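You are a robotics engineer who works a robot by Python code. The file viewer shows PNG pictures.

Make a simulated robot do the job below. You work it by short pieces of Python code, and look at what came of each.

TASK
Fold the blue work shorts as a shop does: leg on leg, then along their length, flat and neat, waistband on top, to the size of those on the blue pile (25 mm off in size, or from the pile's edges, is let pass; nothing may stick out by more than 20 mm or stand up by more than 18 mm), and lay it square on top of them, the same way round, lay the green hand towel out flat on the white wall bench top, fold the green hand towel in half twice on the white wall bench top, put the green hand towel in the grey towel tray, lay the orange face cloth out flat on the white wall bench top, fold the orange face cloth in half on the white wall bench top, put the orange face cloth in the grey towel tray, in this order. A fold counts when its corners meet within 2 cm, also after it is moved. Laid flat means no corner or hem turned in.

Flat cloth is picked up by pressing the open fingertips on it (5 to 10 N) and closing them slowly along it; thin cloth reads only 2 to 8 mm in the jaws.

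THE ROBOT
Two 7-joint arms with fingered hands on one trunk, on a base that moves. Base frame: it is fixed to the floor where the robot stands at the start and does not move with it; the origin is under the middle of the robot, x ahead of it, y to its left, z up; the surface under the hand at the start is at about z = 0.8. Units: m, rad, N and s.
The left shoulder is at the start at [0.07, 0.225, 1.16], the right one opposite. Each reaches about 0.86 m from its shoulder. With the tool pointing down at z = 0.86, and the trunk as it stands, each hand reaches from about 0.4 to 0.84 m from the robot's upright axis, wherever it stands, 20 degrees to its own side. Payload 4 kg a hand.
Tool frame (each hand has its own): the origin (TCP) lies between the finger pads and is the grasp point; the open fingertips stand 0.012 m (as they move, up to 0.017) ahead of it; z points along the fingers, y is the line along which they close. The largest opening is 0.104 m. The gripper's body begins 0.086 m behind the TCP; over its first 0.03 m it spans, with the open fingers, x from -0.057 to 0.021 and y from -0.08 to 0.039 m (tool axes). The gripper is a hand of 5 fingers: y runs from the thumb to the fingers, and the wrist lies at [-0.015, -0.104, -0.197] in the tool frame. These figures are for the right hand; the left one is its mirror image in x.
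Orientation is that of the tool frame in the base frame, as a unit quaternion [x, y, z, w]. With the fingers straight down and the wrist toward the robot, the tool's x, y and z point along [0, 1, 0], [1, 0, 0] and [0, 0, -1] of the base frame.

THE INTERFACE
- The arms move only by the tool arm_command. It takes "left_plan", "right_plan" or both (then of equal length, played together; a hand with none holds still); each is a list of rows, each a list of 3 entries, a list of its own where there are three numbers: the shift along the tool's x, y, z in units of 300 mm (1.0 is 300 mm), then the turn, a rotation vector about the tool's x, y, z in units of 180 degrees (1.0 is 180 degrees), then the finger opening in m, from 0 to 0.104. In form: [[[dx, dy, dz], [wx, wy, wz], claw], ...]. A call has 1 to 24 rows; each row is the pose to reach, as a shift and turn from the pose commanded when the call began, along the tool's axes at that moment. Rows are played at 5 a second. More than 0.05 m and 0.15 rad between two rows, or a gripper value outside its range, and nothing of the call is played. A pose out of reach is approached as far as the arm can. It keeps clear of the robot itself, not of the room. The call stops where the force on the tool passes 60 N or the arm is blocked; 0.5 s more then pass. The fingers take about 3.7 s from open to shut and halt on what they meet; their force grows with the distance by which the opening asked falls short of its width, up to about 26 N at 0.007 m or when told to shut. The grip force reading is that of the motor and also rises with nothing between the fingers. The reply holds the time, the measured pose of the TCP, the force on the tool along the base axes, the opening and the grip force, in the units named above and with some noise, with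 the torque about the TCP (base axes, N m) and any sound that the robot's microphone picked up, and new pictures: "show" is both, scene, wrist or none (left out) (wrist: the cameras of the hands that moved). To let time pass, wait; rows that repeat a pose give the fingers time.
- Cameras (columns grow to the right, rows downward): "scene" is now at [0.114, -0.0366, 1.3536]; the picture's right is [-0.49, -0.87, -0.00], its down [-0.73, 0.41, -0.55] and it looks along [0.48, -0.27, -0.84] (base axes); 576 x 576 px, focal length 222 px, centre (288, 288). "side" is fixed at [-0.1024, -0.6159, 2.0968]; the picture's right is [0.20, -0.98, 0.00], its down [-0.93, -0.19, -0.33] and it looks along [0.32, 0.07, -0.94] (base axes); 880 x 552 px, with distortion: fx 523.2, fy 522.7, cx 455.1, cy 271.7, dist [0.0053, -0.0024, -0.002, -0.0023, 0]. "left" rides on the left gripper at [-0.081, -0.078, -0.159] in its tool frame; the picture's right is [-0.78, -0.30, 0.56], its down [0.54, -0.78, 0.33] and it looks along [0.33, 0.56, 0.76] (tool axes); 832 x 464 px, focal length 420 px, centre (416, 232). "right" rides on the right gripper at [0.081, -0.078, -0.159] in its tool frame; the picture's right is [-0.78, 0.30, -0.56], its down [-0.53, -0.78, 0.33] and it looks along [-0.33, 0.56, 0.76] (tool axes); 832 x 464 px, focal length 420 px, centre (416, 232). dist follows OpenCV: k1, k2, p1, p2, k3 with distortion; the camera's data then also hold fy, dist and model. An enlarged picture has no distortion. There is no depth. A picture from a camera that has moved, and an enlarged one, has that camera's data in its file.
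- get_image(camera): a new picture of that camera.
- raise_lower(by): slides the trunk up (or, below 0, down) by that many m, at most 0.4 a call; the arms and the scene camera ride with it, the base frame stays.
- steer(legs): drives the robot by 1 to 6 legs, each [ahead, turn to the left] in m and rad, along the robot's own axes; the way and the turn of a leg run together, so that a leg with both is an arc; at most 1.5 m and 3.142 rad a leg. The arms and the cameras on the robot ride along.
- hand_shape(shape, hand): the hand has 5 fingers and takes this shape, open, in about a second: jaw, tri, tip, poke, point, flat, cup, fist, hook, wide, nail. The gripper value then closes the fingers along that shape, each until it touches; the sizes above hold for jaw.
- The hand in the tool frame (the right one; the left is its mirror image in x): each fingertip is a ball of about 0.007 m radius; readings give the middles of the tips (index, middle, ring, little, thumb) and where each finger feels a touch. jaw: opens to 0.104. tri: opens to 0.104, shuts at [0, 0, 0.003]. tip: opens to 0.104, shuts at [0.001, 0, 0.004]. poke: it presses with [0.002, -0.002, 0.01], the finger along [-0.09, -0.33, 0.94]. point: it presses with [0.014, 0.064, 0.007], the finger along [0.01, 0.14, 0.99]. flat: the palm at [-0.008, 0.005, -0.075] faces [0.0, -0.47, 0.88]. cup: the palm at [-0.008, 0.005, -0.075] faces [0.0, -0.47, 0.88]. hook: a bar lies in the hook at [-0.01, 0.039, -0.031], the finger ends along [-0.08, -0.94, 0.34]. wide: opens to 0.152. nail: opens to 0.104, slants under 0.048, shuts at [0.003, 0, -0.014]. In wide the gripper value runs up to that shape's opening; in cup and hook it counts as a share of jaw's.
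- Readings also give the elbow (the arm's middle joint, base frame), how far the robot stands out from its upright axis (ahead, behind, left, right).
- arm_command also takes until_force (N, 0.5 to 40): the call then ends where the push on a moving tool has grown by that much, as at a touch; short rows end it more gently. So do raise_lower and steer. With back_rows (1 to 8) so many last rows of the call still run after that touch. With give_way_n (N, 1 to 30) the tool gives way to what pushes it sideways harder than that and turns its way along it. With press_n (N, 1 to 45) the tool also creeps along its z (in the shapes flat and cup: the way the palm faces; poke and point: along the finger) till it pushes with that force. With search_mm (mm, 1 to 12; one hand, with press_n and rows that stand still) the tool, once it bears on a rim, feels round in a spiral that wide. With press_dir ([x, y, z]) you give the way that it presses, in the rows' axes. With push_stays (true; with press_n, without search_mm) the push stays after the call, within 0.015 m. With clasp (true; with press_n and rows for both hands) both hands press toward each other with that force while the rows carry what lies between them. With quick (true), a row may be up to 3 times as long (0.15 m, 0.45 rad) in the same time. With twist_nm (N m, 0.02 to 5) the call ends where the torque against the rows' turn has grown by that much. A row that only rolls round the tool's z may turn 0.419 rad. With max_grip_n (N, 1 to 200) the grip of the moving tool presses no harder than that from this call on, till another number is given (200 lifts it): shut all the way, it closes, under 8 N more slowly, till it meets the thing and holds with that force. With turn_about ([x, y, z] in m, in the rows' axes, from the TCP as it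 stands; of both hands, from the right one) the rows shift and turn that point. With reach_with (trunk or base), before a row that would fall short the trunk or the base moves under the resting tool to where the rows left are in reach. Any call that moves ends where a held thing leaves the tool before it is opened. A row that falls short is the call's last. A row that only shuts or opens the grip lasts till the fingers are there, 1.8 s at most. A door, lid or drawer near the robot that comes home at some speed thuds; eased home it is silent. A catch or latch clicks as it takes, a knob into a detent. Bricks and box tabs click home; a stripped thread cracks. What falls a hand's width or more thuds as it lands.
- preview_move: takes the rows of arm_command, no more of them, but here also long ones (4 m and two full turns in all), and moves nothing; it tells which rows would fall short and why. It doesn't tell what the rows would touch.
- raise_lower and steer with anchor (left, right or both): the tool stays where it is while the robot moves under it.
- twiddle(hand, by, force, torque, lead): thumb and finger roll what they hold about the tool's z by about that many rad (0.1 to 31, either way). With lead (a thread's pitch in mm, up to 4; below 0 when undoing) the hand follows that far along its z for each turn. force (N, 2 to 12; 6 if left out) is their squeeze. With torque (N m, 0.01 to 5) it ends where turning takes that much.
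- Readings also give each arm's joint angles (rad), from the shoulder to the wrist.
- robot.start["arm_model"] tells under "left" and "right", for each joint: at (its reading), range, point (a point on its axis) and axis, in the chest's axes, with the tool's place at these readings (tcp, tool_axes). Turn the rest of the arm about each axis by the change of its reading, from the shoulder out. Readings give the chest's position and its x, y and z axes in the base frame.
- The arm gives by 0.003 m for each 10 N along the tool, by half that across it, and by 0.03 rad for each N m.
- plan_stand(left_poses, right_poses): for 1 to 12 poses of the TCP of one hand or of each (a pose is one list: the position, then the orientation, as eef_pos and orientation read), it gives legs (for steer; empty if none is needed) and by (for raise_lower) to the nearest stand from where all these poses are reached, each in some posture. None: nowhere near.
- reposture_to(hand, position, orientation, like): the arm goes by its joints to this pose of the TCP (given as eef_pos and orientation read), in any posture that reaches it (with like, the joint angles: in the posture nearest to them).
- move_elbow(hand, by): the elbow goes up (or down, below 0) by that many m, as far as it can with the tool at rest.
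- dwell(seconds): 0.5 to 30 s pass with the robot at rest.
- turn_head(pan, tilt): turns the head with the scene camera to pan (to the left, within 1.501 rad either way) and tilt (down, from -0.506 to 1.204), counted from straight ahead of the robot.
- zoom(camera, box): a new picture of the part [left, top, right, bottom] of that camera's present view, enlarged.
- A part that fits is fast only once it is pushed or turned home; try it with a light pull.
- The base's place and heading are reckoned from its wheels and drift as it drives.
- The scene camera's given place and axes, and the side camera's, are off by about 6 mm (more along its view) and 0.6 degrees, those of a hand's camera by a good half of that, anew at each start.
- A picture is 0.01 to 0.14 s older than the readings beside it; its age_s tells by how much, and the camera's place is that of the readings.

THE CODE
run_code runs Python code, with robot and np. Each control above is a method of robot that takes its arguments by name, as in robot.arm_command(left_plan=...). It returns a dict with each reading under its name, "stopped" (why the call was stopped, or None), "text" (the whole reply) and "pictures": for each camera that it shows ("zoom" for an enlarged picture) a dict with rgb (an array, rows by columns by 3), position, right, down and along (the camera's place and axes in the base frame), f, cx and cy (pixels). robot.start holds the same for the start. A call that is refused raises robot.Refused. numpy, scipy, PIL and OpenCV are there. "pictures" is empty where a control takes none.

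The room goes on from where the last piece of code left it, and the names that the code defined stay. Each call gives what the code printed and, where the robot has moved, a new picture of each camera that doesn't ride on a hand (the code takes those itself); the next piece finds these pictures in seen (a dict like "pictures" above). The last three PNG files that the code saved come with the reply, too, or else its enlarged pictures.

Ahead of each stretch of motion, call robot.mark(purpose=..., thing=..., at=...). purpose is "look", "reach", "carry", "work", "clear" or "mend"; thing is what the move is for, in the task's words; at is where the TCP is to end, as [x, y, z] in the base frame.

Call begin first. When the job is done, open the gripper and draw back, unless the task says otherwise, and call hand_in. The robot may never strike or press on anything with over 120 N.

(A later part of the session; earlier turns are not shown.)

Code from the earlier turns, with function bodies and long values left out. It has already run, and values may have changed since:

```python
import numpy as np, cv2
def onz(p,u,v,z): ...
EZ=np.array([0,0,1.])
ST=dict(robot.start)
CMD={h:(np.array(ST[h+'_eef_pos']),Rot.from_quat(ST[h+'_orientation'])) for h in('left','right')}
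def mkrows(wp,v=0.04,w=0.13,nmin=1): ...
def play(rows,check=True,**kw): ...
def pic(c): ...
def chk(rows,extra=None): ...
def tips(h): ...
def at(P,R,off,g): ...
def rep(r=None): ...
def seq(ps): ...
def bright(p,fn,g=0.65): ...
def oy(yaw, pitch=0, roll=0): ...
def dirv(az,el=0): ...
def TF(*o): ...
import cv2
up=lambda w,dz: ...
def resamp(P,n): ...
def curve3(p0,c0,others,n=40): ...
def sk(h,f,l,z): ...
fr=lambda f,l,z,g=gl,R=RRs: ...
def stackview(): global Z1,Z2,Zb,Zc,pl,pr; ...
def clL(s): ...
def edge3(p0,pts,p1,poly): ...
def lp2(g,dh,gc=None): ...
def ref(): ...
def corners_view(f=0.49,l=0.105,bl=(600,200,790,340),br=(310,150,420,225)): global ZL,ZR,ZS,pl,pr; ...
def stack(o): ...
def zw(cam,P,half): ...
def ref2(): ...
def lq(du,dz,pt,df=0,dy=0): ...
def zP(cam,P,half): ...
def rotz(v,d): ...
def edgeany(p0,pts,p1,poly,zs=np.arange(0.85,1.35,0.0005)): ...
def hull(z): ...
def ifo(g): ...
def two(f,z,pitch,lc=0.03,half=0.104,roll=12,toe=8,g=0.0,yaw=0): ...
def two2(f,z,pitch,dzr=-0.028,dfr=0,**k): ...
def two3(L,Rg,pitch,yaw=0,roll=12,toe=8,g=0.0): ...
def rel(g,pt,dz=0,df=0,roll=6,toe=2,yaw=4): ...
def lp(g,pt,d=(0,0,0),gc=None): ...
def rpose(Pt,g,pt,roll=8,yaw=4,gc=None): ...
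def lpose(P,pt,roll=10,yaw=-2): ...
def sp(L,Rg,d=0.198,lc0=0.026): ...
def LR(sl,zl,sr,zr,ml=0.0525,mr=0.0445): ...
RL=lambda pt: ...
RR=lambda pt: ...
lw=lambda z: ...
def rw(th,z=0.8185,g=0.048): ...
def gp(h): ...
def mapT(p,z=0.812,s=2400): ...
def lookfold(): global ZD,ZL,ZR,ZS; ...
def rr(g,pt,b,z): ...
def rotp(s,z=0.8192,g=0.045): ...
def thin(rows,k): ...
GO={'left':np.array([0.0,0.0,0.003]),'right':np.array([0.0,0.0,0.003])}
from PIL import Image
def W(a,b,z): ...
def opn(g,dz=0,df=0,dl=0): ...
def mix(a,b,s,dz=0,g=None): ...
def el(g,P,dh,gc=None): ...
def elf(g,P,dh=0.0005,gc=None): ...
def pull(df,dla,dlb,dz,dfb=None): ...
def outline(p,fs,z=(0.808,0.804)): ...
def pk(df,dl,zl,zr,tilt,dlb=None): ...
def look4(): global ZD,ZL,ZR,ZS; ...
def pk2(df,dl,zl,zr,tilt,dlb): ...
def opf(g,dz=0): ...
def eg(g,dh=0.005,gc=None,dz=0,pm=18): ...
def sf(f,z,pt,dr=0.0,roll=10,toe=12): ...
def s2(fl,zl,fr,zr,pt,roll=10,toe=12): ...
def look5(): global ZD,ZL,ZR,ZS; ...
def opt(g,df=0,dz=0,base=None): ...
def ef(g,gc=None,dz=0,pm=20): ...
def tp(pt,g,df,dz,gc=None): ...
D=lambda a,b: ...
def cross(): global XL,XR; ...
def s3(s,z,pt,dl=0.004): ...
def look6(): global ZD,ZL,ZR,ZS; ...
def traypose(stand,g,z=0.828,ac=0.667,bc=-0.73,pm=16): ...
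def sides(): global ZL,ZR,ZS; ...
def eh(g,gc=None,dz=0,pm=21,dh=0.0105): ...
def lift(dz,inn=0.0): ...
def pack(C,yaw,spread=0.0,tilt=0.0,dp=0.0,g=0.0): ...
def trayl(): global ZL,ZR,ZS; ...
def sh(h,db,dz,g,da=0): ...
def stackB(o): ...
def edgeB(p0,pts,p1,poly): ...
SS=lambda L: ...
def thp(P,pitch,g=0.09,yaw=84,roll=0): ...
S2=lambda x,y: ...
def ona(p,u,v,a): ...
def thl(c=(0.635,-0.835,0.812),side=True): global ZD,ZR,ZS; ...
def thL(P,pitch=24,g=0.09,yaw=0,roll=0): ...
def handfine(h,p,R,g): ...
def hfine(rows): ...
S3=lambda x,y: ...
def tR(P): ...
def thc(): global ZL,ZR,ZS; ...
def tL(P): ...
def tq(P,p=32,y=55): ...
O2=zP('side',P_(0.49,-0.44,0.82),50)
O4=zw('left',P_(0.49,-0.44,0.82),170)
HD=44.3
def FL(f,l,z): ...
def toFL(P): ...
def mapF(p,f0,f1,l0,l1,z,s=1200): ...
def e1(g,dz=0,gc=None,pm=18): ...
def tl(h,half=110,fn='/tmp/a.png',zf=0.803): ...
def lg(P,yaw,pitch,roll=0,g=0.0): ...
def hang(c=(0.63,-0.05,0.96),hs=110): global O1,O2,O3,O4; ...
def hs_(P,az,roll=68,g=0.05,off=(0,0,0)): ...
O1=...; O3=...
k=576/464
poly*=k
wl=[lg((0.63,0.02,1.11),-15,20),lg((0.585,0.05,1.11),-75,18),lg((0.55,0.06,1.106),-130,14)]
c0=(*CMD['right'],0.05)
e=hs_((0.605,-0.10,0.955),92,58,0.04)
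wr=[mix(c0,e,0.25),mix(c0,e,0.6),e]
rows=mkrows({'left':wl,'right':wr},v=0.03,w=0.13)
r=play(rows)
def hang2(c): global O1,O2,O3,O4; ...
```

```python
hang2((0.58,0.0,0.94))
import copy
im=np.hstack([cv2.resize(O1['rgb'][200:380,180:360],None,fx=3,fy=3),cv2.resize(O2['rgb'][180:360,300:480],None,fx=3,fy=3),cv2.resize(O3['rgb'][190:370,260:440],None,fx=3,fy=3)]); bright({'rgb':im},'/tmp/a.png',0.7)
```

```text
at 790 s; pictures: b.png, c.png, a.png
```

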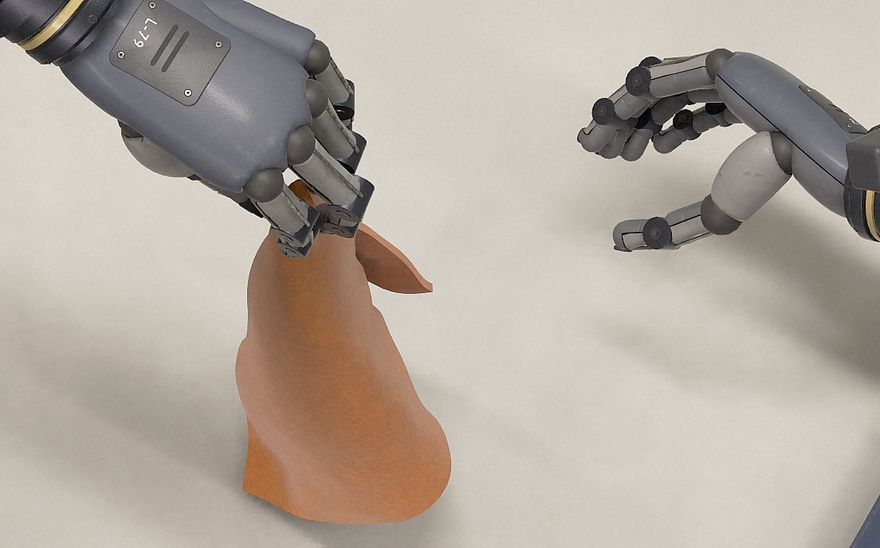

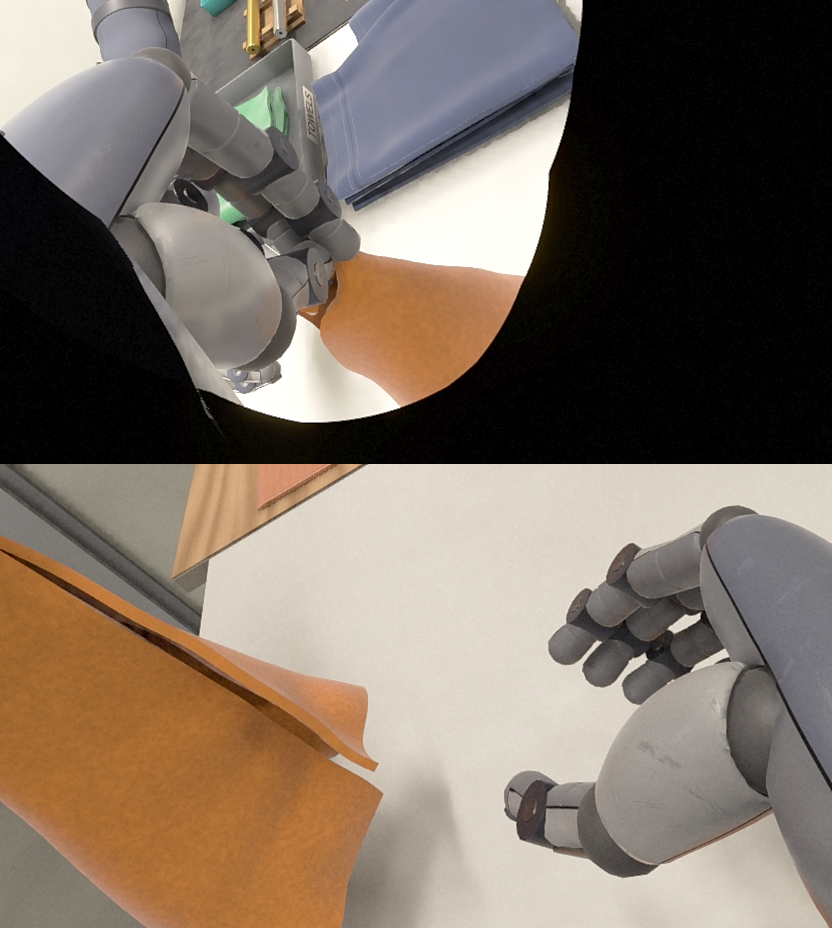

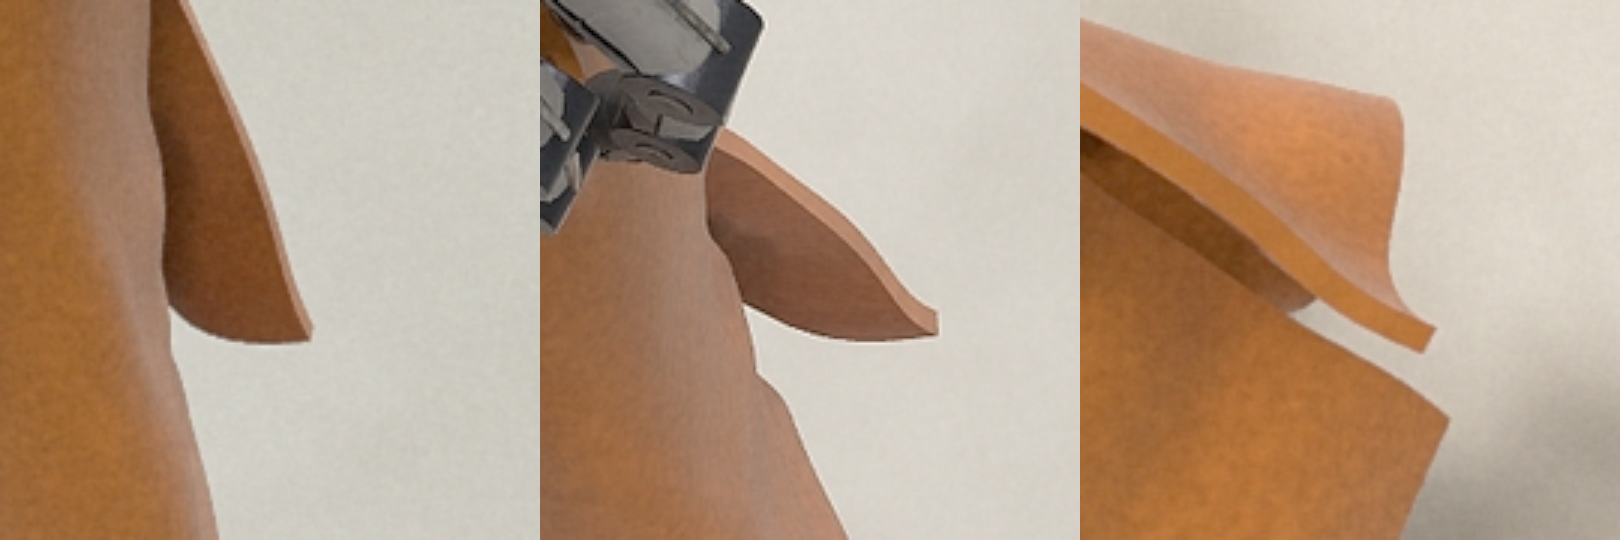

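```python
a_=lambda x,y:(180+x/3,200+y/3); b_=lambda x,y:(300+(x-540)/3,180+y/3); c_=lambda x,y:(260+(x-1080)/3,190+y/3)
TF((O1,*a_(311,335)),(O2,*b_(937,322)),(O3,*c_(1430,340))); TF((O1,*a_(311,335)),(O3,*c_(1430,340)))
print('vertical edge'); edgeany(O3,[c_(*q) for q in [(1370,300),(1300,245),(1230,195),(1150,148),(1085,112)]],O1,np.array([a_(*q) for q in [(311,335),(290,280),(272,210),(245,135),(215,65),(187,0),(160,-60)]]))
print('lower edge'); edgeany(O3,[c_(*q) for q in [(1405,305),(1390,265),(1397,200),(1403,130)]],O1,np.array([a_(*q) for q in [(311,338),(270,344),(220,337),(185,318),(168,298)]]))
print('C4'); print([toFL(onz(O3,382,794-464,z)).round(3) for z in (0.89,0.9,0.91,0.92)])
```

```text
[0.5854 0.006  0.9147] [0.001  0.0005 0.0015]
[0.5858 0.0063 0.9145] [0.0012 0.0012]
vertical edge
[0.5869 0.0101 0.9267] 0.2 | [0.5878 0.0126 0.941 ] 0.3 | [0.5882 0.0152 0.9538] 0.3 | [0.5878 0.0184 0.9663] 0.1 | [0.5872 0.021  0.9757] 0.1 | 
lower edge
[0.5946 0.0278 0.9039] 0.0 | [0.6006 0.0358 0.9039] 0.1 | [0.6118 0.0417 0.9047] 5.5 | [0.6233 0.0458 0.9082] 21.1 | 
C4
[array([0.582, 0.021, 0.89 ]), array([0.58 , 0.011, 0.9  ]), array([0.577, 0.001, 0.91 ]), array([ 0.575, -0.009,  0.92 ])]
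at 790 s; pictures: none, as the robot has not moved
```

```python
AZ=86; RLL=56
def h2(P,g,dy=0): return hs_(P,AZ,RLL,g,off=(0,-dy,0))
Pp=(0.590,0.021,0.932)
wr=[h2((0.588,-0.03,0.940),0.032,0.005),h2((0.589,0.0,0.934),0.028,0.005),h2(Pp,0.028,0.005)]
rows=mkrows({'right':wr},v=0.018); cl=(*CMD['left'],0.0)
print(len(rows['right']),chk(rows),hfine({'right':rows['right'],'left':[cl]*len(rows['right'])}).min())
robot.mark(purpose='reach',thing='second corner of the orange face cloth',at=list(map(float,wr[-1][0])))
r=play(rows); rep(r); hang2((0.59,0.02,0.93)); print(np.array([toFL(x) for x in tips('right')]).round(3))
```

```text
7 every row is in reach 0.084
left [ 0.3786 -0.2814  1.1061] F [ 1.   0.4 -0.7] open 0.0015 gf 26.1 q [ 1.66  0.29 -1.32  0.8   2.37 -1.88 -1.48]
right [ 0.4373 -0.2849  0.932 ] F [ 0.3 -1.   0.8] open 0.0304 gf 0.1 q [ 1.52  0.62 -1.91  1.77  0.25 -0.4   2.55]
t 791.5 stopped None chest [ 0.028 -0.717  1.16 ] hd 44.3
[[ 0.615  0.025  0.935]
 [ 0.616  0.016  0.921]
 [ 0.616  0.004  0.91 ]
 [ 0.616 -0.015  0.903]
 [ 0.573  0.025  0.931]]
at 792 s; pictures: scene, side, a.png, b.png, c.png
```

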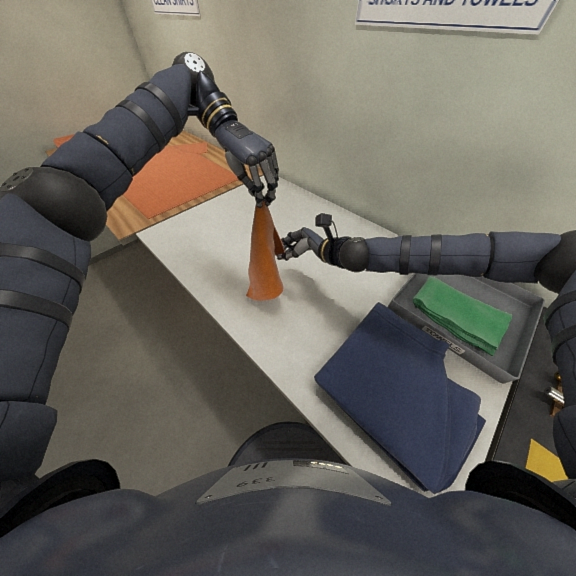

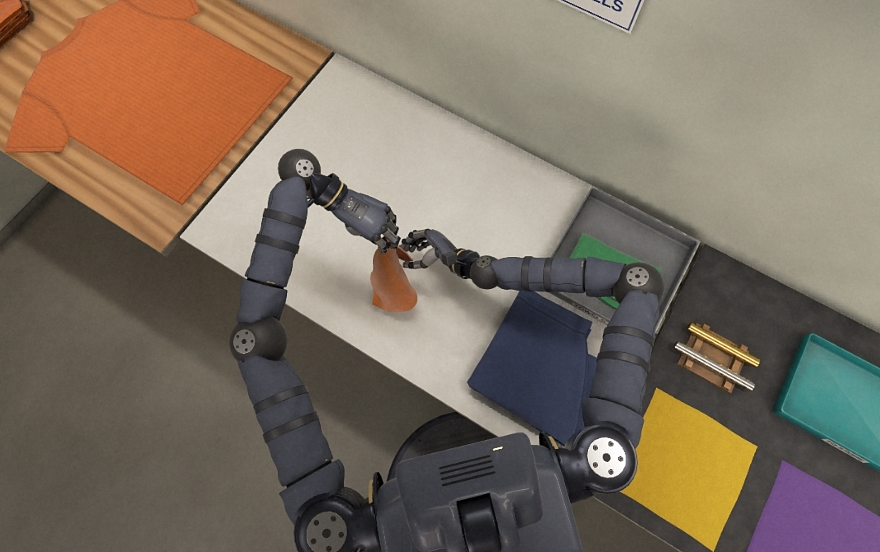

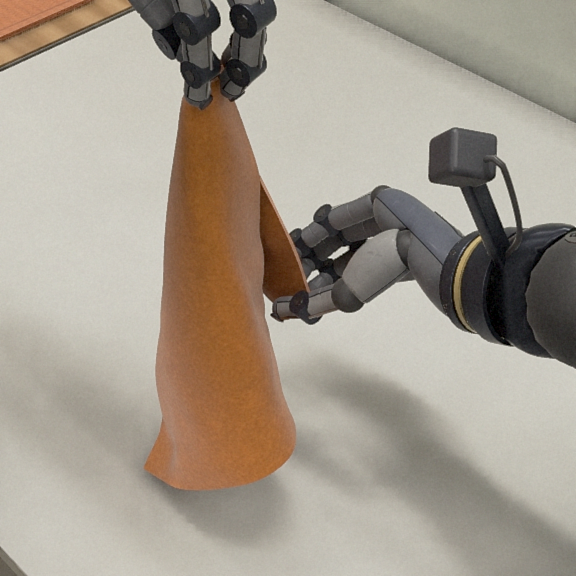

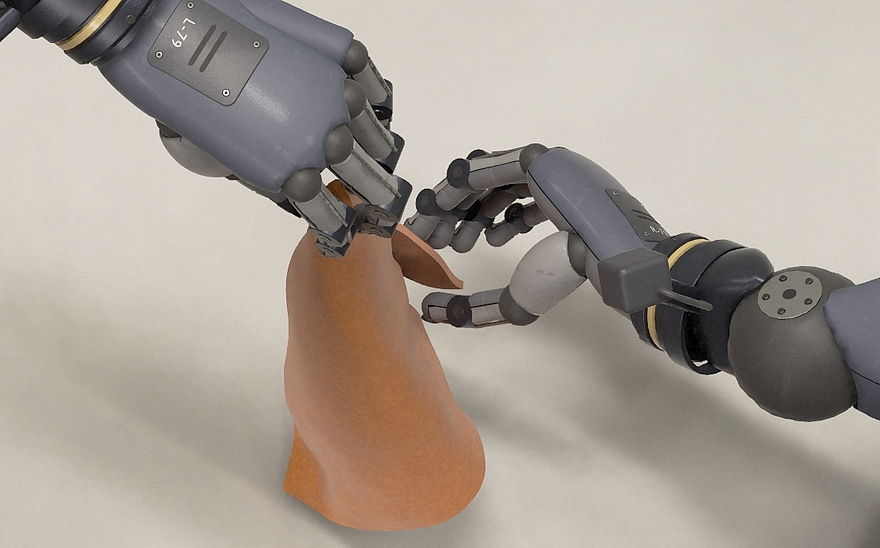

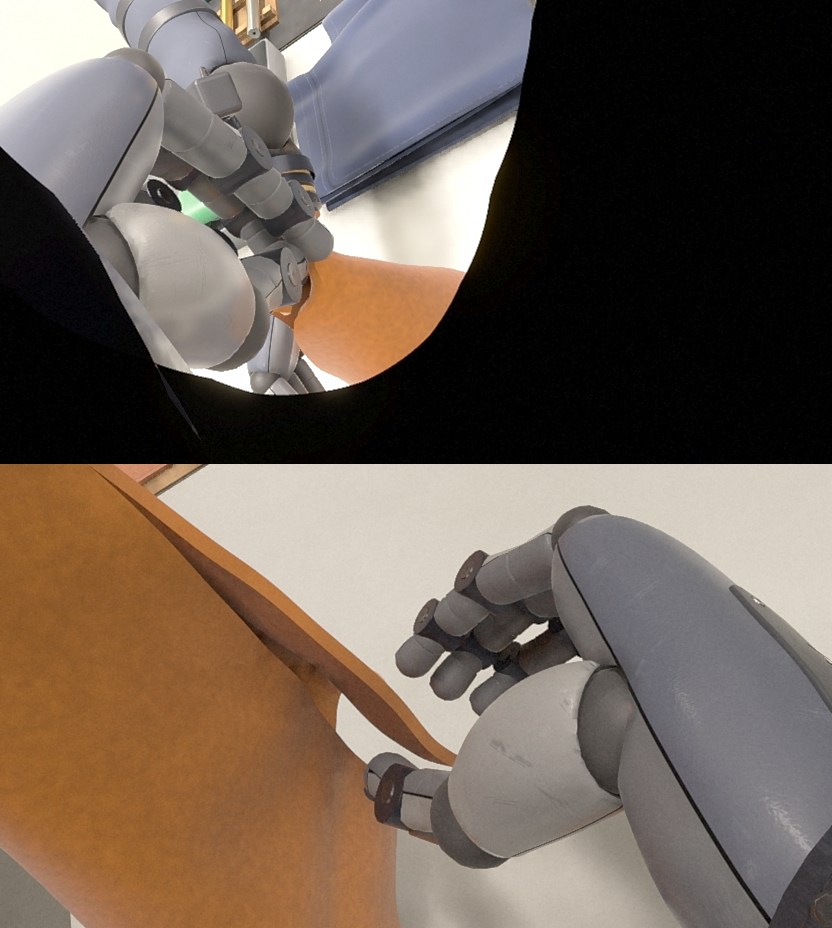

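```python
Pp=(0.5925,0.0235,0.930)
rows={'right':[h2(Pp,g,0.001) for g in (0.022,0.016,0.010,0.004,0,0,0,0)]}
robot.mark(purpose='work',thing='orange face cloth',at=list(map(float,rows['right'][-1][0])))
r=play(rows); rep(r); hang2((0.59,0.02,0.93)); print(np.array([toFL(x) for x in tips('right')]).round(3))
```

```text
left [ 0.3787 -0.2812  1.1059] F [ 1.2  0.6 -0.4] open 0.0015 gf 26.3 q [ 1.66  0.29 -1.32  0.8   2.37 -1.88 -1.48]
right [ 0.4342 -0.2839  0.9299] F [ 0.3 -0.7  1.5] open 0.0061 gf 25.9 q [ 1.51  0.61 -1.9   1.77  0.24 -0.41  2.55]
t 794.6 stopped None chest [ 0.028 -0.717  1.16 ] hd 44.3
[[ 0.605  0.03   0.935]
 [ 0.601  0.018  0.919]
 [ 0.597  0.008  0.907]
 [ 0.598 -0.011  0.901]
 [ 0.591  0.025  0.931]]
at 795 s; pictures: scene, side, a.png, b.png, c.png
```

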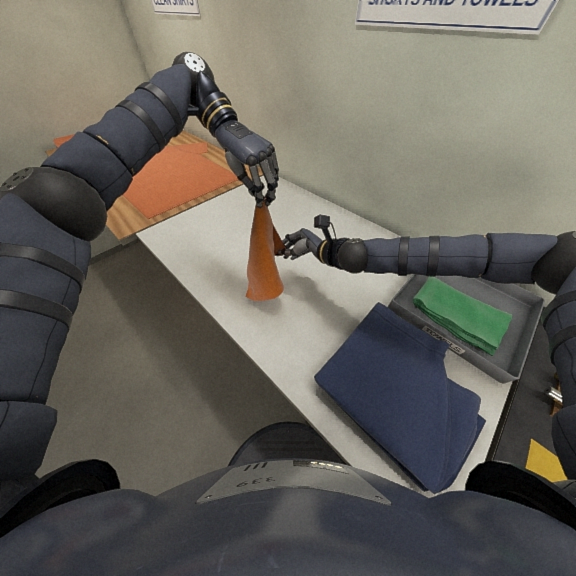

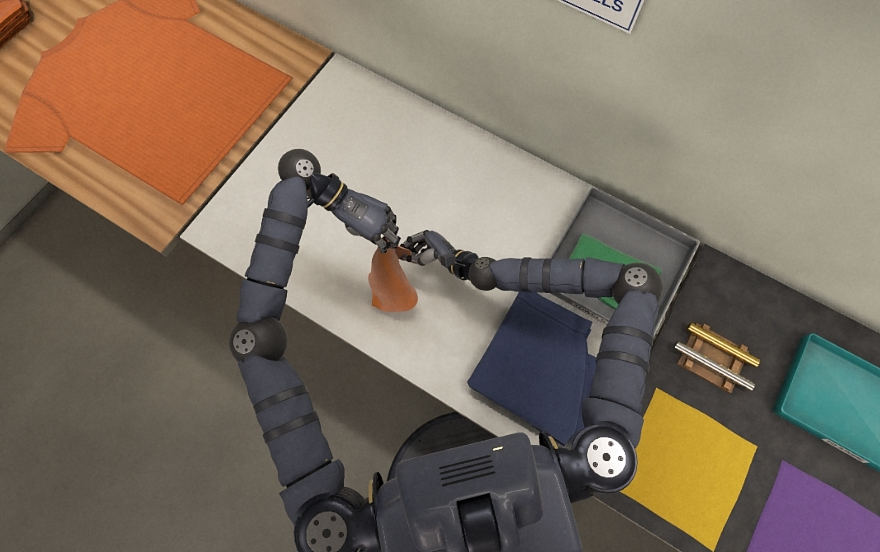

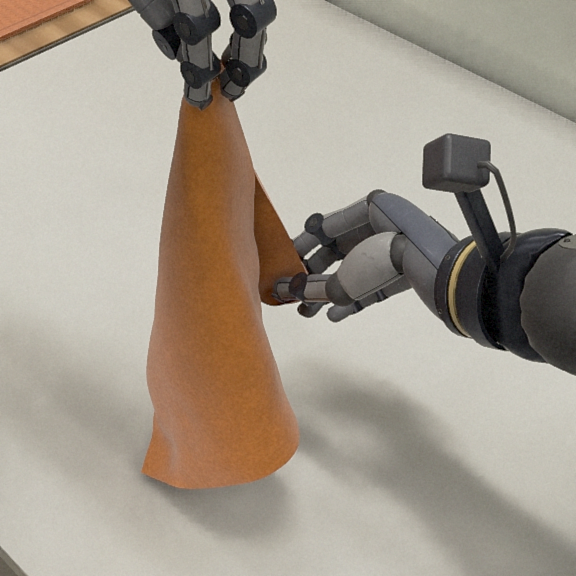

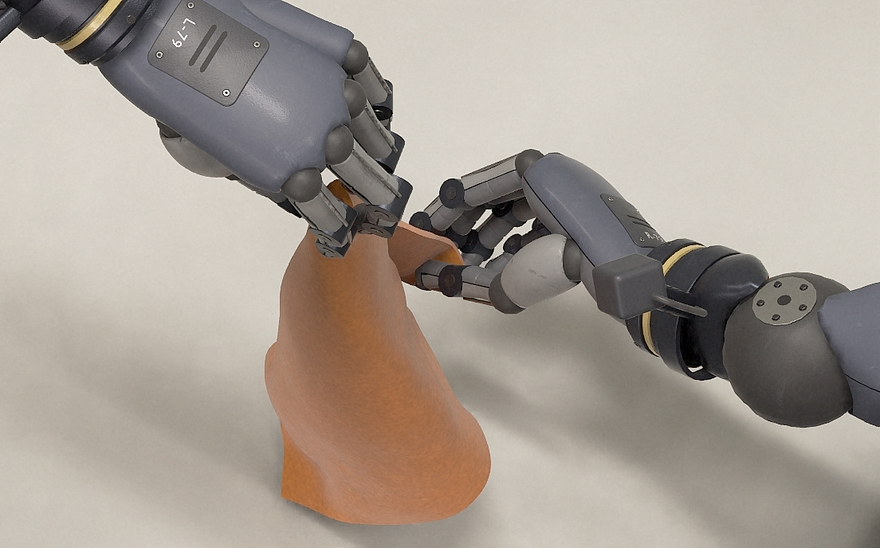

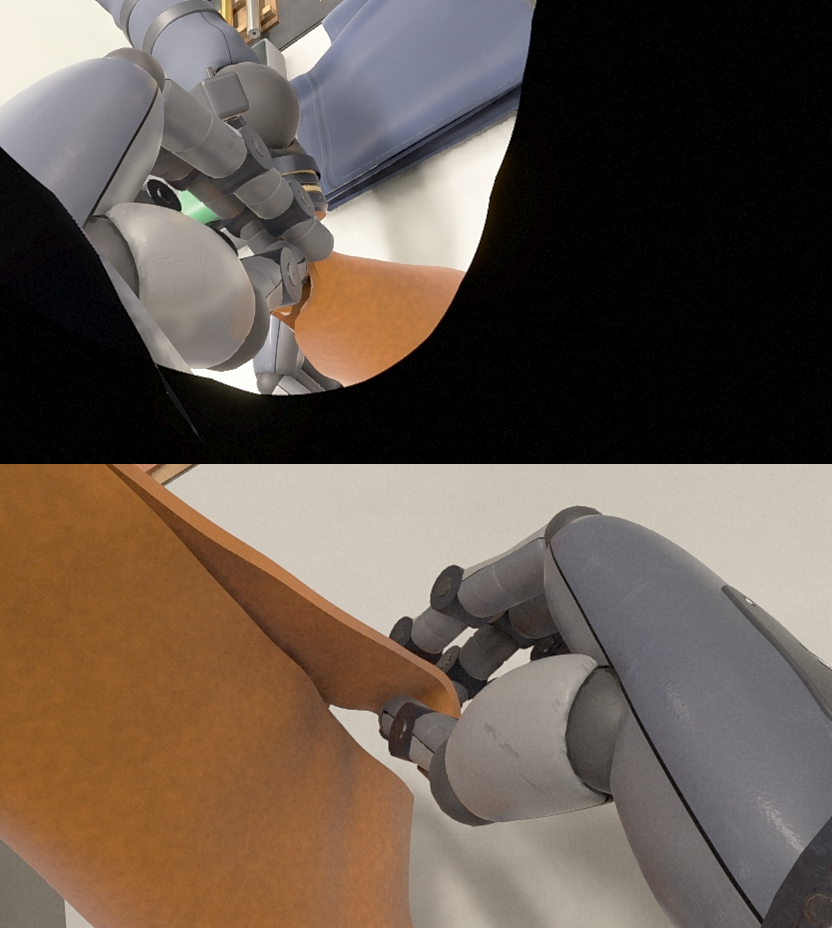

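```python
tr=tips('right'); GO['right']=CMD['right'][1].inv().apply((tr[0]+tr[1]+2*tr[4])/4-np.array(ST['right_eef_pos'])); print(GO['right'],toFL(gp('right')),np.linalg.norm(gp('right')-gp('left')))
def rg(P,yaw,pitch,roll=0,g=0.0): return at(FL(*P),oy(HD+yaw,pitch,roll),GO['right'],g)
Ls=[(0.552,0.065,1.106),(0.558,0.075,1.10),(0.565,0.088,1.085),(0.57,0.095,1.07)]
ds=[np.array([0.25,-0.48,-0.84]),np.array([0.22,-0.78,-0.58]),np.array([0.17,-0.95,-0.27]),np.array([0.12,-0.99,0.0])]
wl=[lg(P,-130,14-3*k) for k,P in enumerate(Ls)]
wr=[rg(np.array(P)+d/np.linalg.norm(d)*D_,y,p,ro) for P,d,D_,y,p,ro in zip(Ls,ds,(0.183,0.183,0.185,0.188),(0,4,8,10),(3,8,13,18),(48,36,22,10))]
rows=mkrows({'left':wl,'right':wr},v=0.02); print(len(rows['left']),chk(rows),hfine(rows).min())
print([round(float(np.linalg.norm(a[0]+a[1].apply(GO['left'])-b[0]-b[1].apply(GO['right']))),3) for a,b in zip(rows['left'],rows['right'])])
robot.mark(purpose='work',thing='orange face cloth',at=list(map(float,wr[-1][0])))
r=play(rows); rep(r); hang((0.58,0.0,0.96),110)
```

```text
[-0.0001542   0.00367904  0.00148963] [0.59724777 0.02431954 0.92903917] 0.1866027375383445
10 every row is in reach 0.09
[0.185, 0.183, 0.183, 0.183, 0.183, 0.183, 0.183, 0.185, 0.186, 0.188]
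left [ 0.3684 -0.2431  1.0706] F [ 2.8 -1.5  1.3] open 0.0015 gf 26.2 q [ 1.66  0.32 -1.38  0.82  2.24 -1.86 -1.58]
right [ 0.5114 -0.3705  1.0705] F [-2.4  3.2 -0.8] open 0.0023 gf 25.8 q [ 2.47  0.48 -2.52  2.    0.85 -0.48  1.91]
t 797.3 stopped None chest [ 0.028 -0.717  1.16 ] hd 44.3
at 798 s; pictures: scene, side, a.png, b.png, c.png
```

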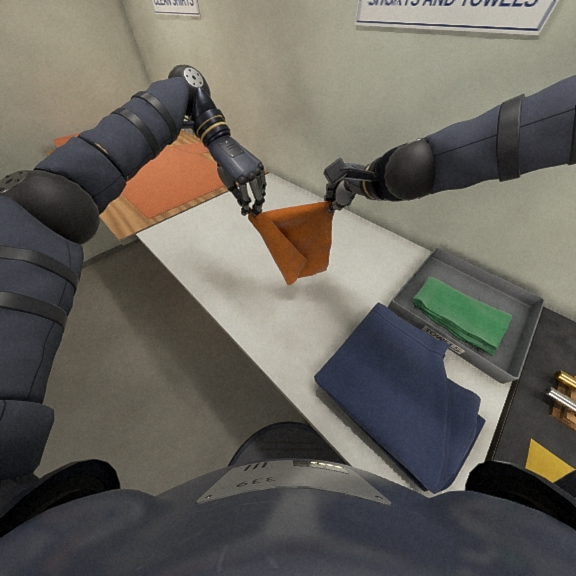

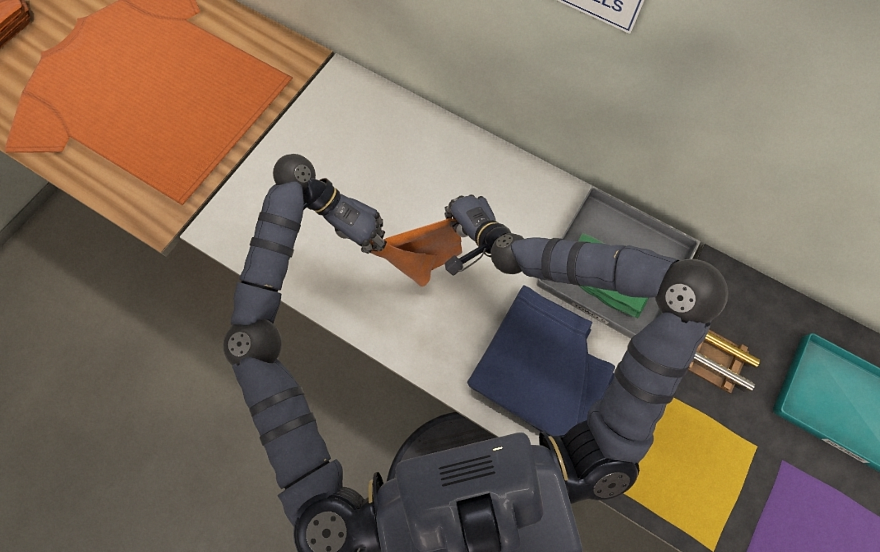

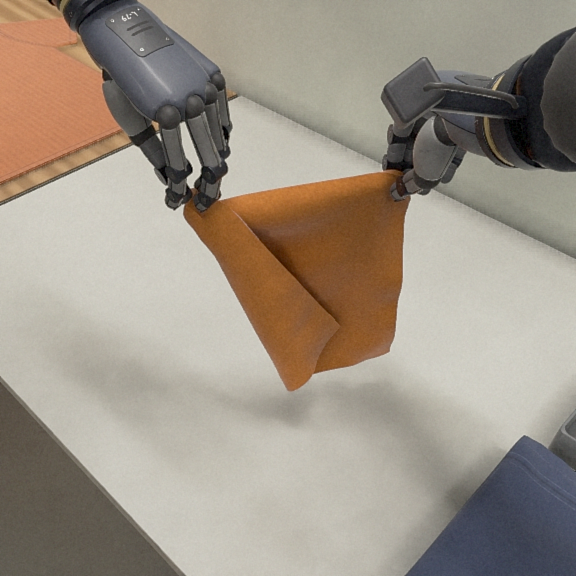

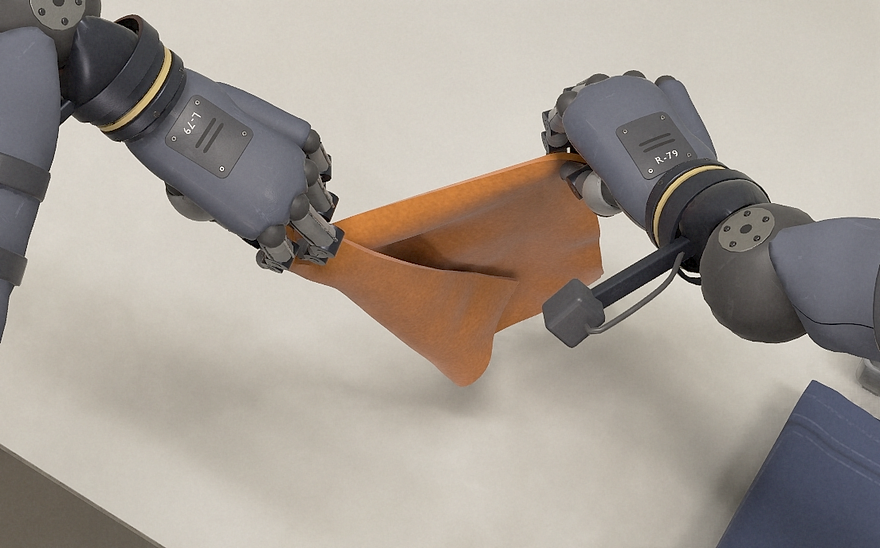

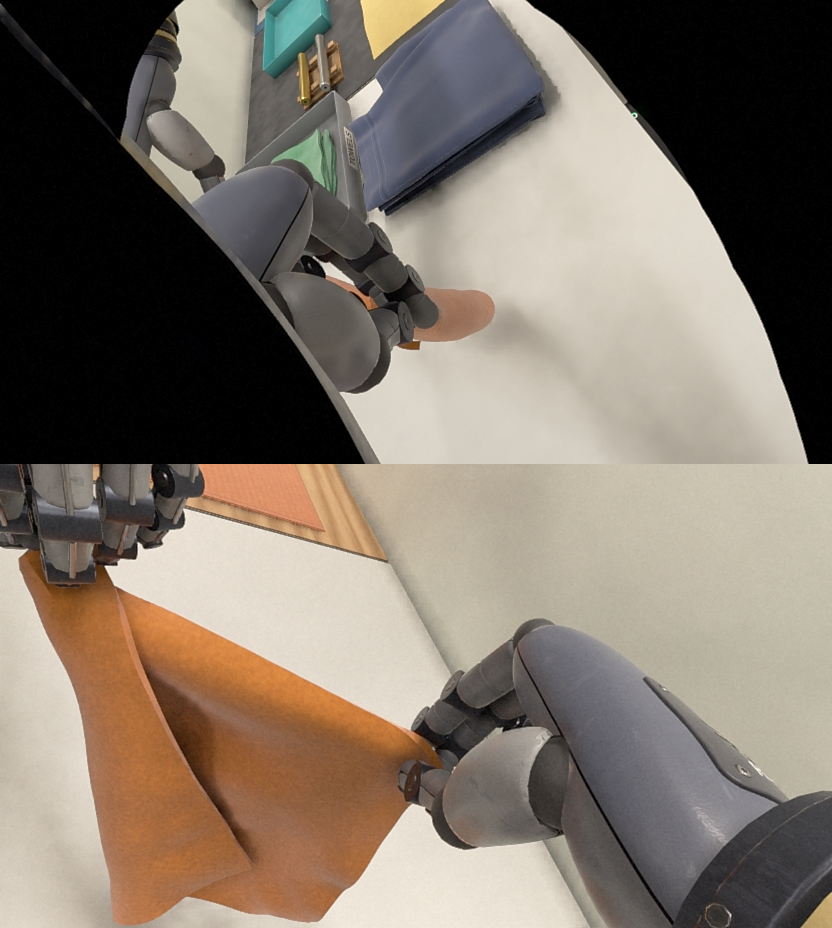

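```python
def pr2(f,z,yl,pl,pr_,dd=0.184,l0=0.0,sk=0.012,yr=10,rr_=10):
    return {'left':lg((f-sk/2,l0+dd/2,z),yl,pl),'right':rg((f+sk/2,l0-dd/2,z),yr,pr_,rr_)}
ps=[pr2(0.52,1.06,-128,5,8,sk=0.02),pr2(0.455,1.045,-126,5,-2),pr2(0.46,1.025,-126,4,-4),pr2(0.485,0.995,-124,2,-6),pr2(0.53,0.95,-120,-3,-10),pr2(0.585,0.895,-114,-8,-14),pr2(0.63,0.852,-108,-13,-18),pr2(0.655,0.834,-105,-15,-20)]
rows=mkrows(seq(ps),v=0.022); print(len(rows['left']),chk(rows),hfine(rows).min())
```

```text
20 every row is in reach 0.101
at 798 s; pictures: scene, side
```

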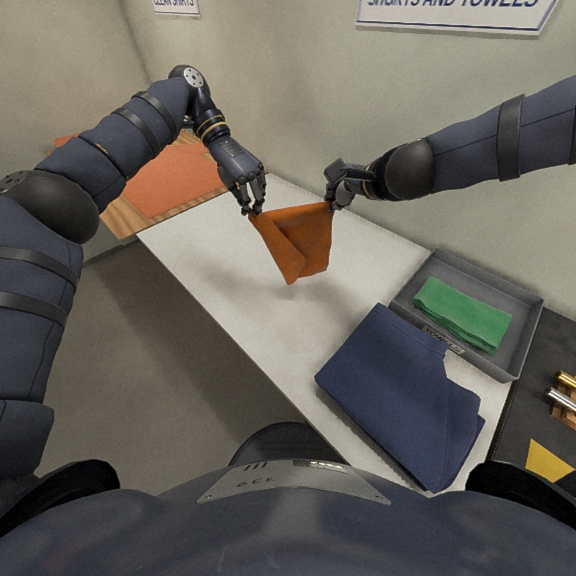

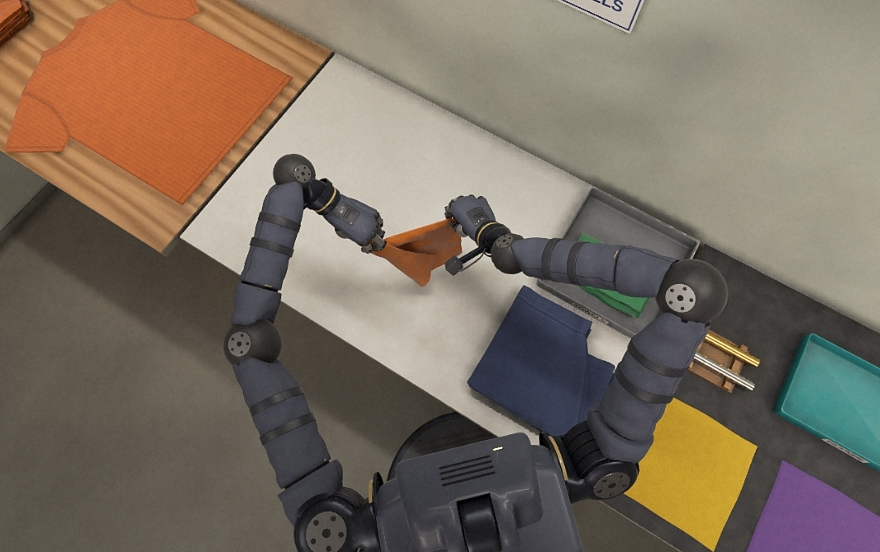

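```python
print('C3');TF((O1,389,351),(O2,603,277),(O3,322,920-464))
print('M');TF((O1,291,390),(O2,465,386),(O3,122,922-464))
print('C4');TF((O1,340,324),(O2,517,280),(O3,251,867-464))
print(toFL(gp('left')),toFL(gp('right')))
```

```text
C3
[ 0.6043 -0.1215  0.8436] [0.0033 0.0066 0.0088]
M
[ 0.5399 -0.0025  0.8444] [0.0022 0.0036 0.0033]
C4
[ 0.5888 -0.0543  0.9027] [0.0006 0.0018 0.0018]
[0.57  0.095 1.07 ] [ 0.5926223  -0.09163395  1.07      ]
at 798 s; pictures: none, as the robot has not moved
```

```python
ps=[pr2(0.52,1.066,-128,5,8,sk=0.02),pr2(0.445,1.055,-126,5,-2),pr2(0.442,1.038,-126,4,-4),pr2(0.468,1.018,-125,3,-5),pr2(0.495,0.993,-124,2,-6),pr2(0.538,0.95,-120,-3,-10),pr2(0.592,0.895,-114,-8,-14),pr2(0.636,0.852,-108,-13,-18),pr2(0.658,0.834,-105,-15,-20)]
rows=mkrows(seq(ps),v=0.02); t=chk(rows); print(len(rows['left']),t,hfine(rows).min())
robot.mark(purpose='work',thing='orange face cloth',at=list(map(float,ps[-1]['right'][0])))
r=play(rows); rep(r)
def flat(c=(0.56,0.0),wr=True,z=0.804):
    global O1,O2,O3,O4
    O1=zP('scene',FL(c[0],c[1],0.81),85); O2=zP('side',FL(c[0],c[1],0.81),95)
    bright(O1,'/tmp/a.png',0.8); Image.fromarray(np.hstack([mapF(p,c[0]-0.18,c[0]+0.18,c[1]-0.18,c[1]+0.18,z,1700) for p in (O2,O1)])).save('/tmp/b.png')
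    if wr: O3=pic('right'); O4=pic('left'); bright({'rgb':np.vstack([O4['rgb'],O3['rgb']])},'/tmp/c.png',0.8)
flat()
```

```text
23 every row is in reach 0.101
left [ 0.4282 -0.1889  0.8367] F [ 1.4 -3.5  1. ] open 0.0015 gf 25.9 q [ 1.4   0.13 -1.56  0.55  1.88 -1.37 -1.49]
right [ 0.5628 -0.3195  0.8353] F [-2.6  1.9 -0.1] open 0.0023 gf 25.9 q [ 1.59  0.28 -2.05  0.98  1.86 -0.87  0.55]
t 803.3 stopped None chest [ 0.028 -0.716  1.16 ] hd 44.3
at 803 s; pictures: scene, side, a.png, b.png, c.png
```

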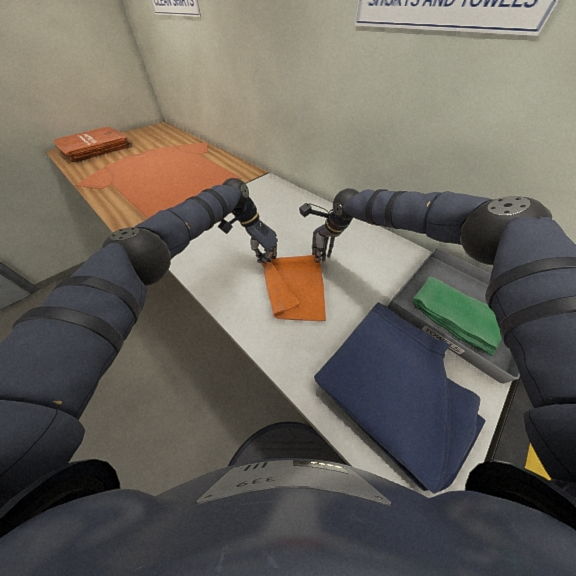

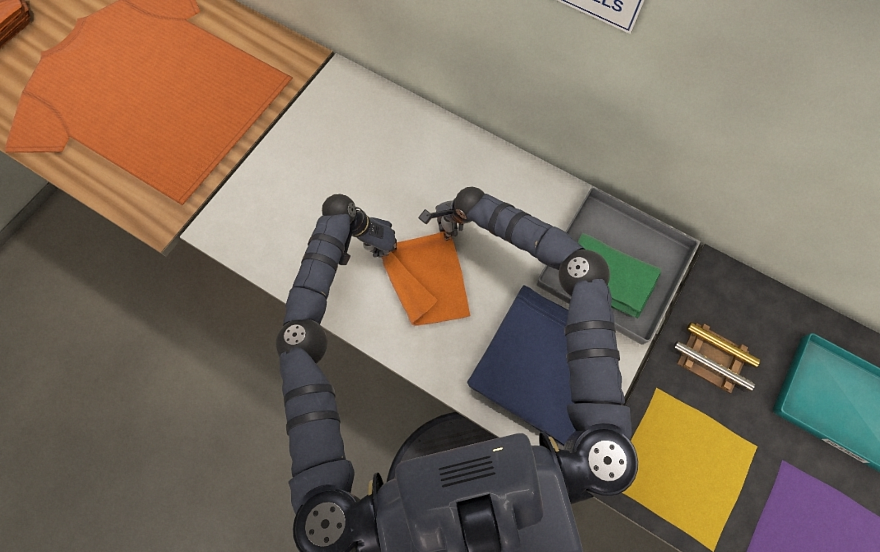

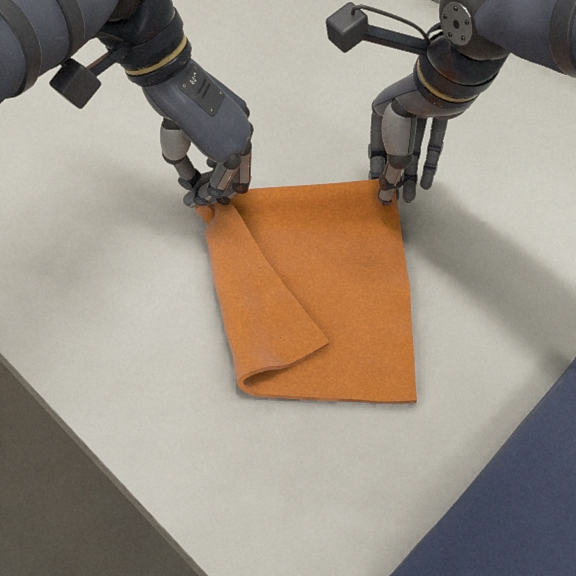

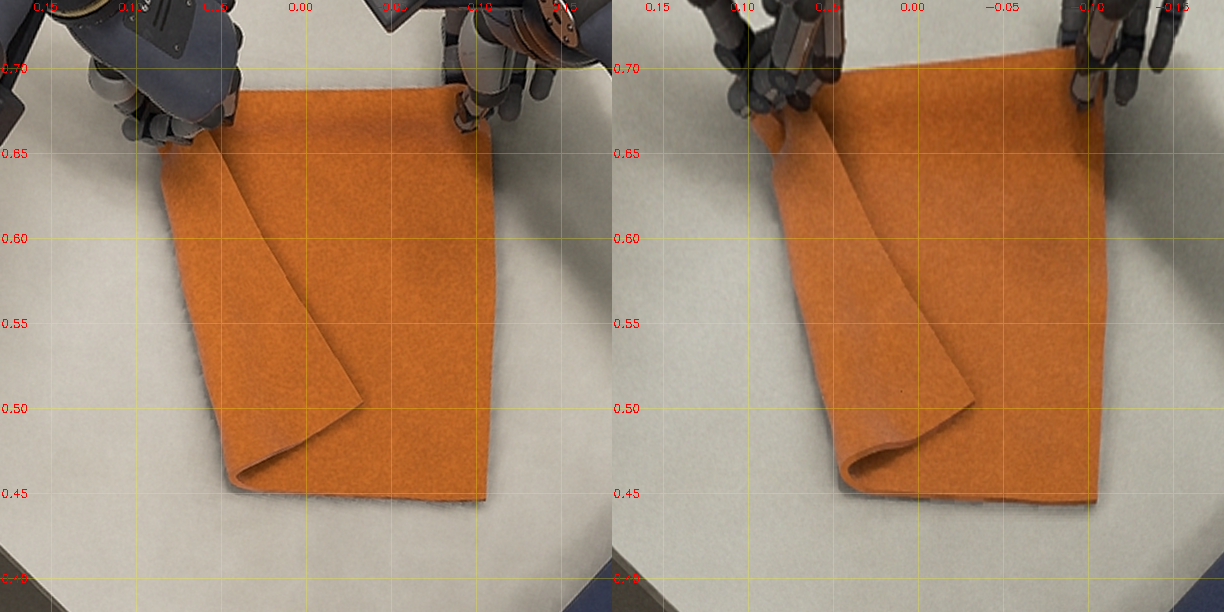

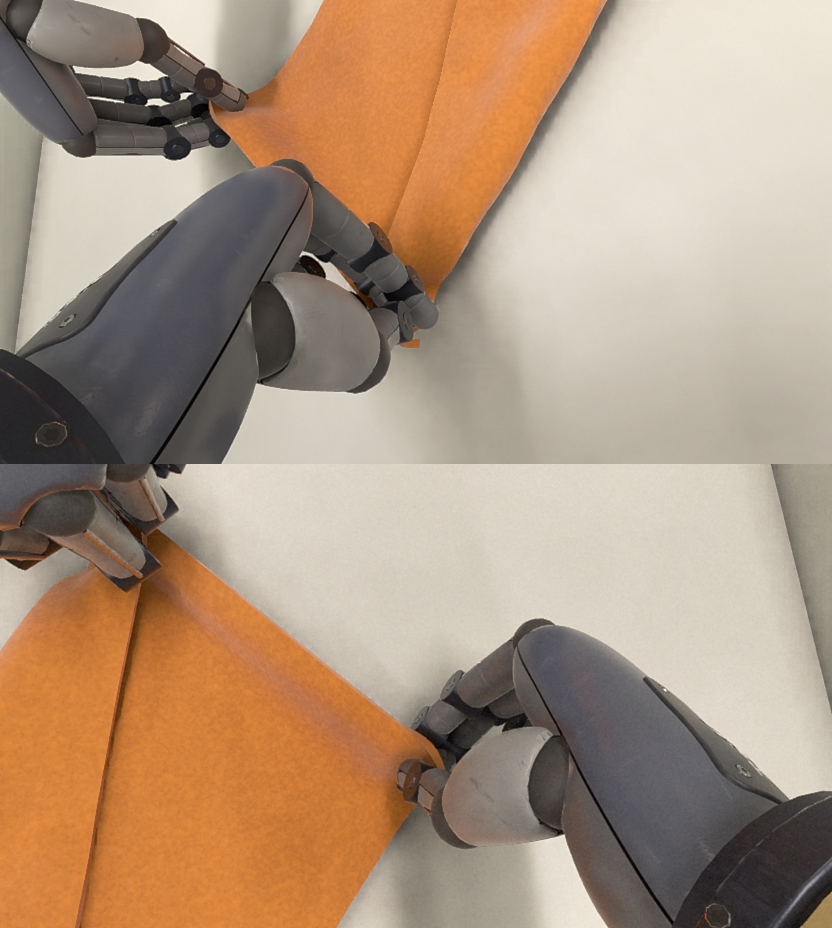

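```python
P0,R0=CMD['left']; Lv=dirv(HD+90); Fv=dirv(HD)
rows={'left':[(P0-Lv*0.002,R0,0.006),(P0-Lv*0.002,R0,0.012),(P0,R0,0.018),(P0+EZ*0.002,R0,0.024),(P0+EZ*0.006+Lv*0.003,R0,0.03),(P0+EZ*0.014+Lv*0.007,R0,0.035),(P0+EZ*0.026+Lv*0.012,R0,0.04),(P0+EZ*0.04+Lv*0.016-Fv*0.005,R0,0.04)]}
robot.mark(purpose='clear',thing='orange face cloth',at=list(map(float,rows['left'][-1][0])))
r=play(rows); rep(r); flat()
```

```text
left [ 0.4117 -0.1805  0.8765] F [-0.1  0.4  0. ] open 0.0395 gf 0.2 q [ 1.47  0.24 -1.6   0.72  1.92 -1.39 -1.41]
right [ 0.564  -0.3197  0.8364] F [-1.  -0.4  0.9] open 0.0023 gf 25.9 q [ 1.6   0.29 -2.05  0.98  1.86 -0.87  0.55]
t 806.5 stopped None chest [ 0.028 -0.717  1.16 ] hd 44.3
at 806 s; pictures: scene, side, a.png, b.png, c.png
```

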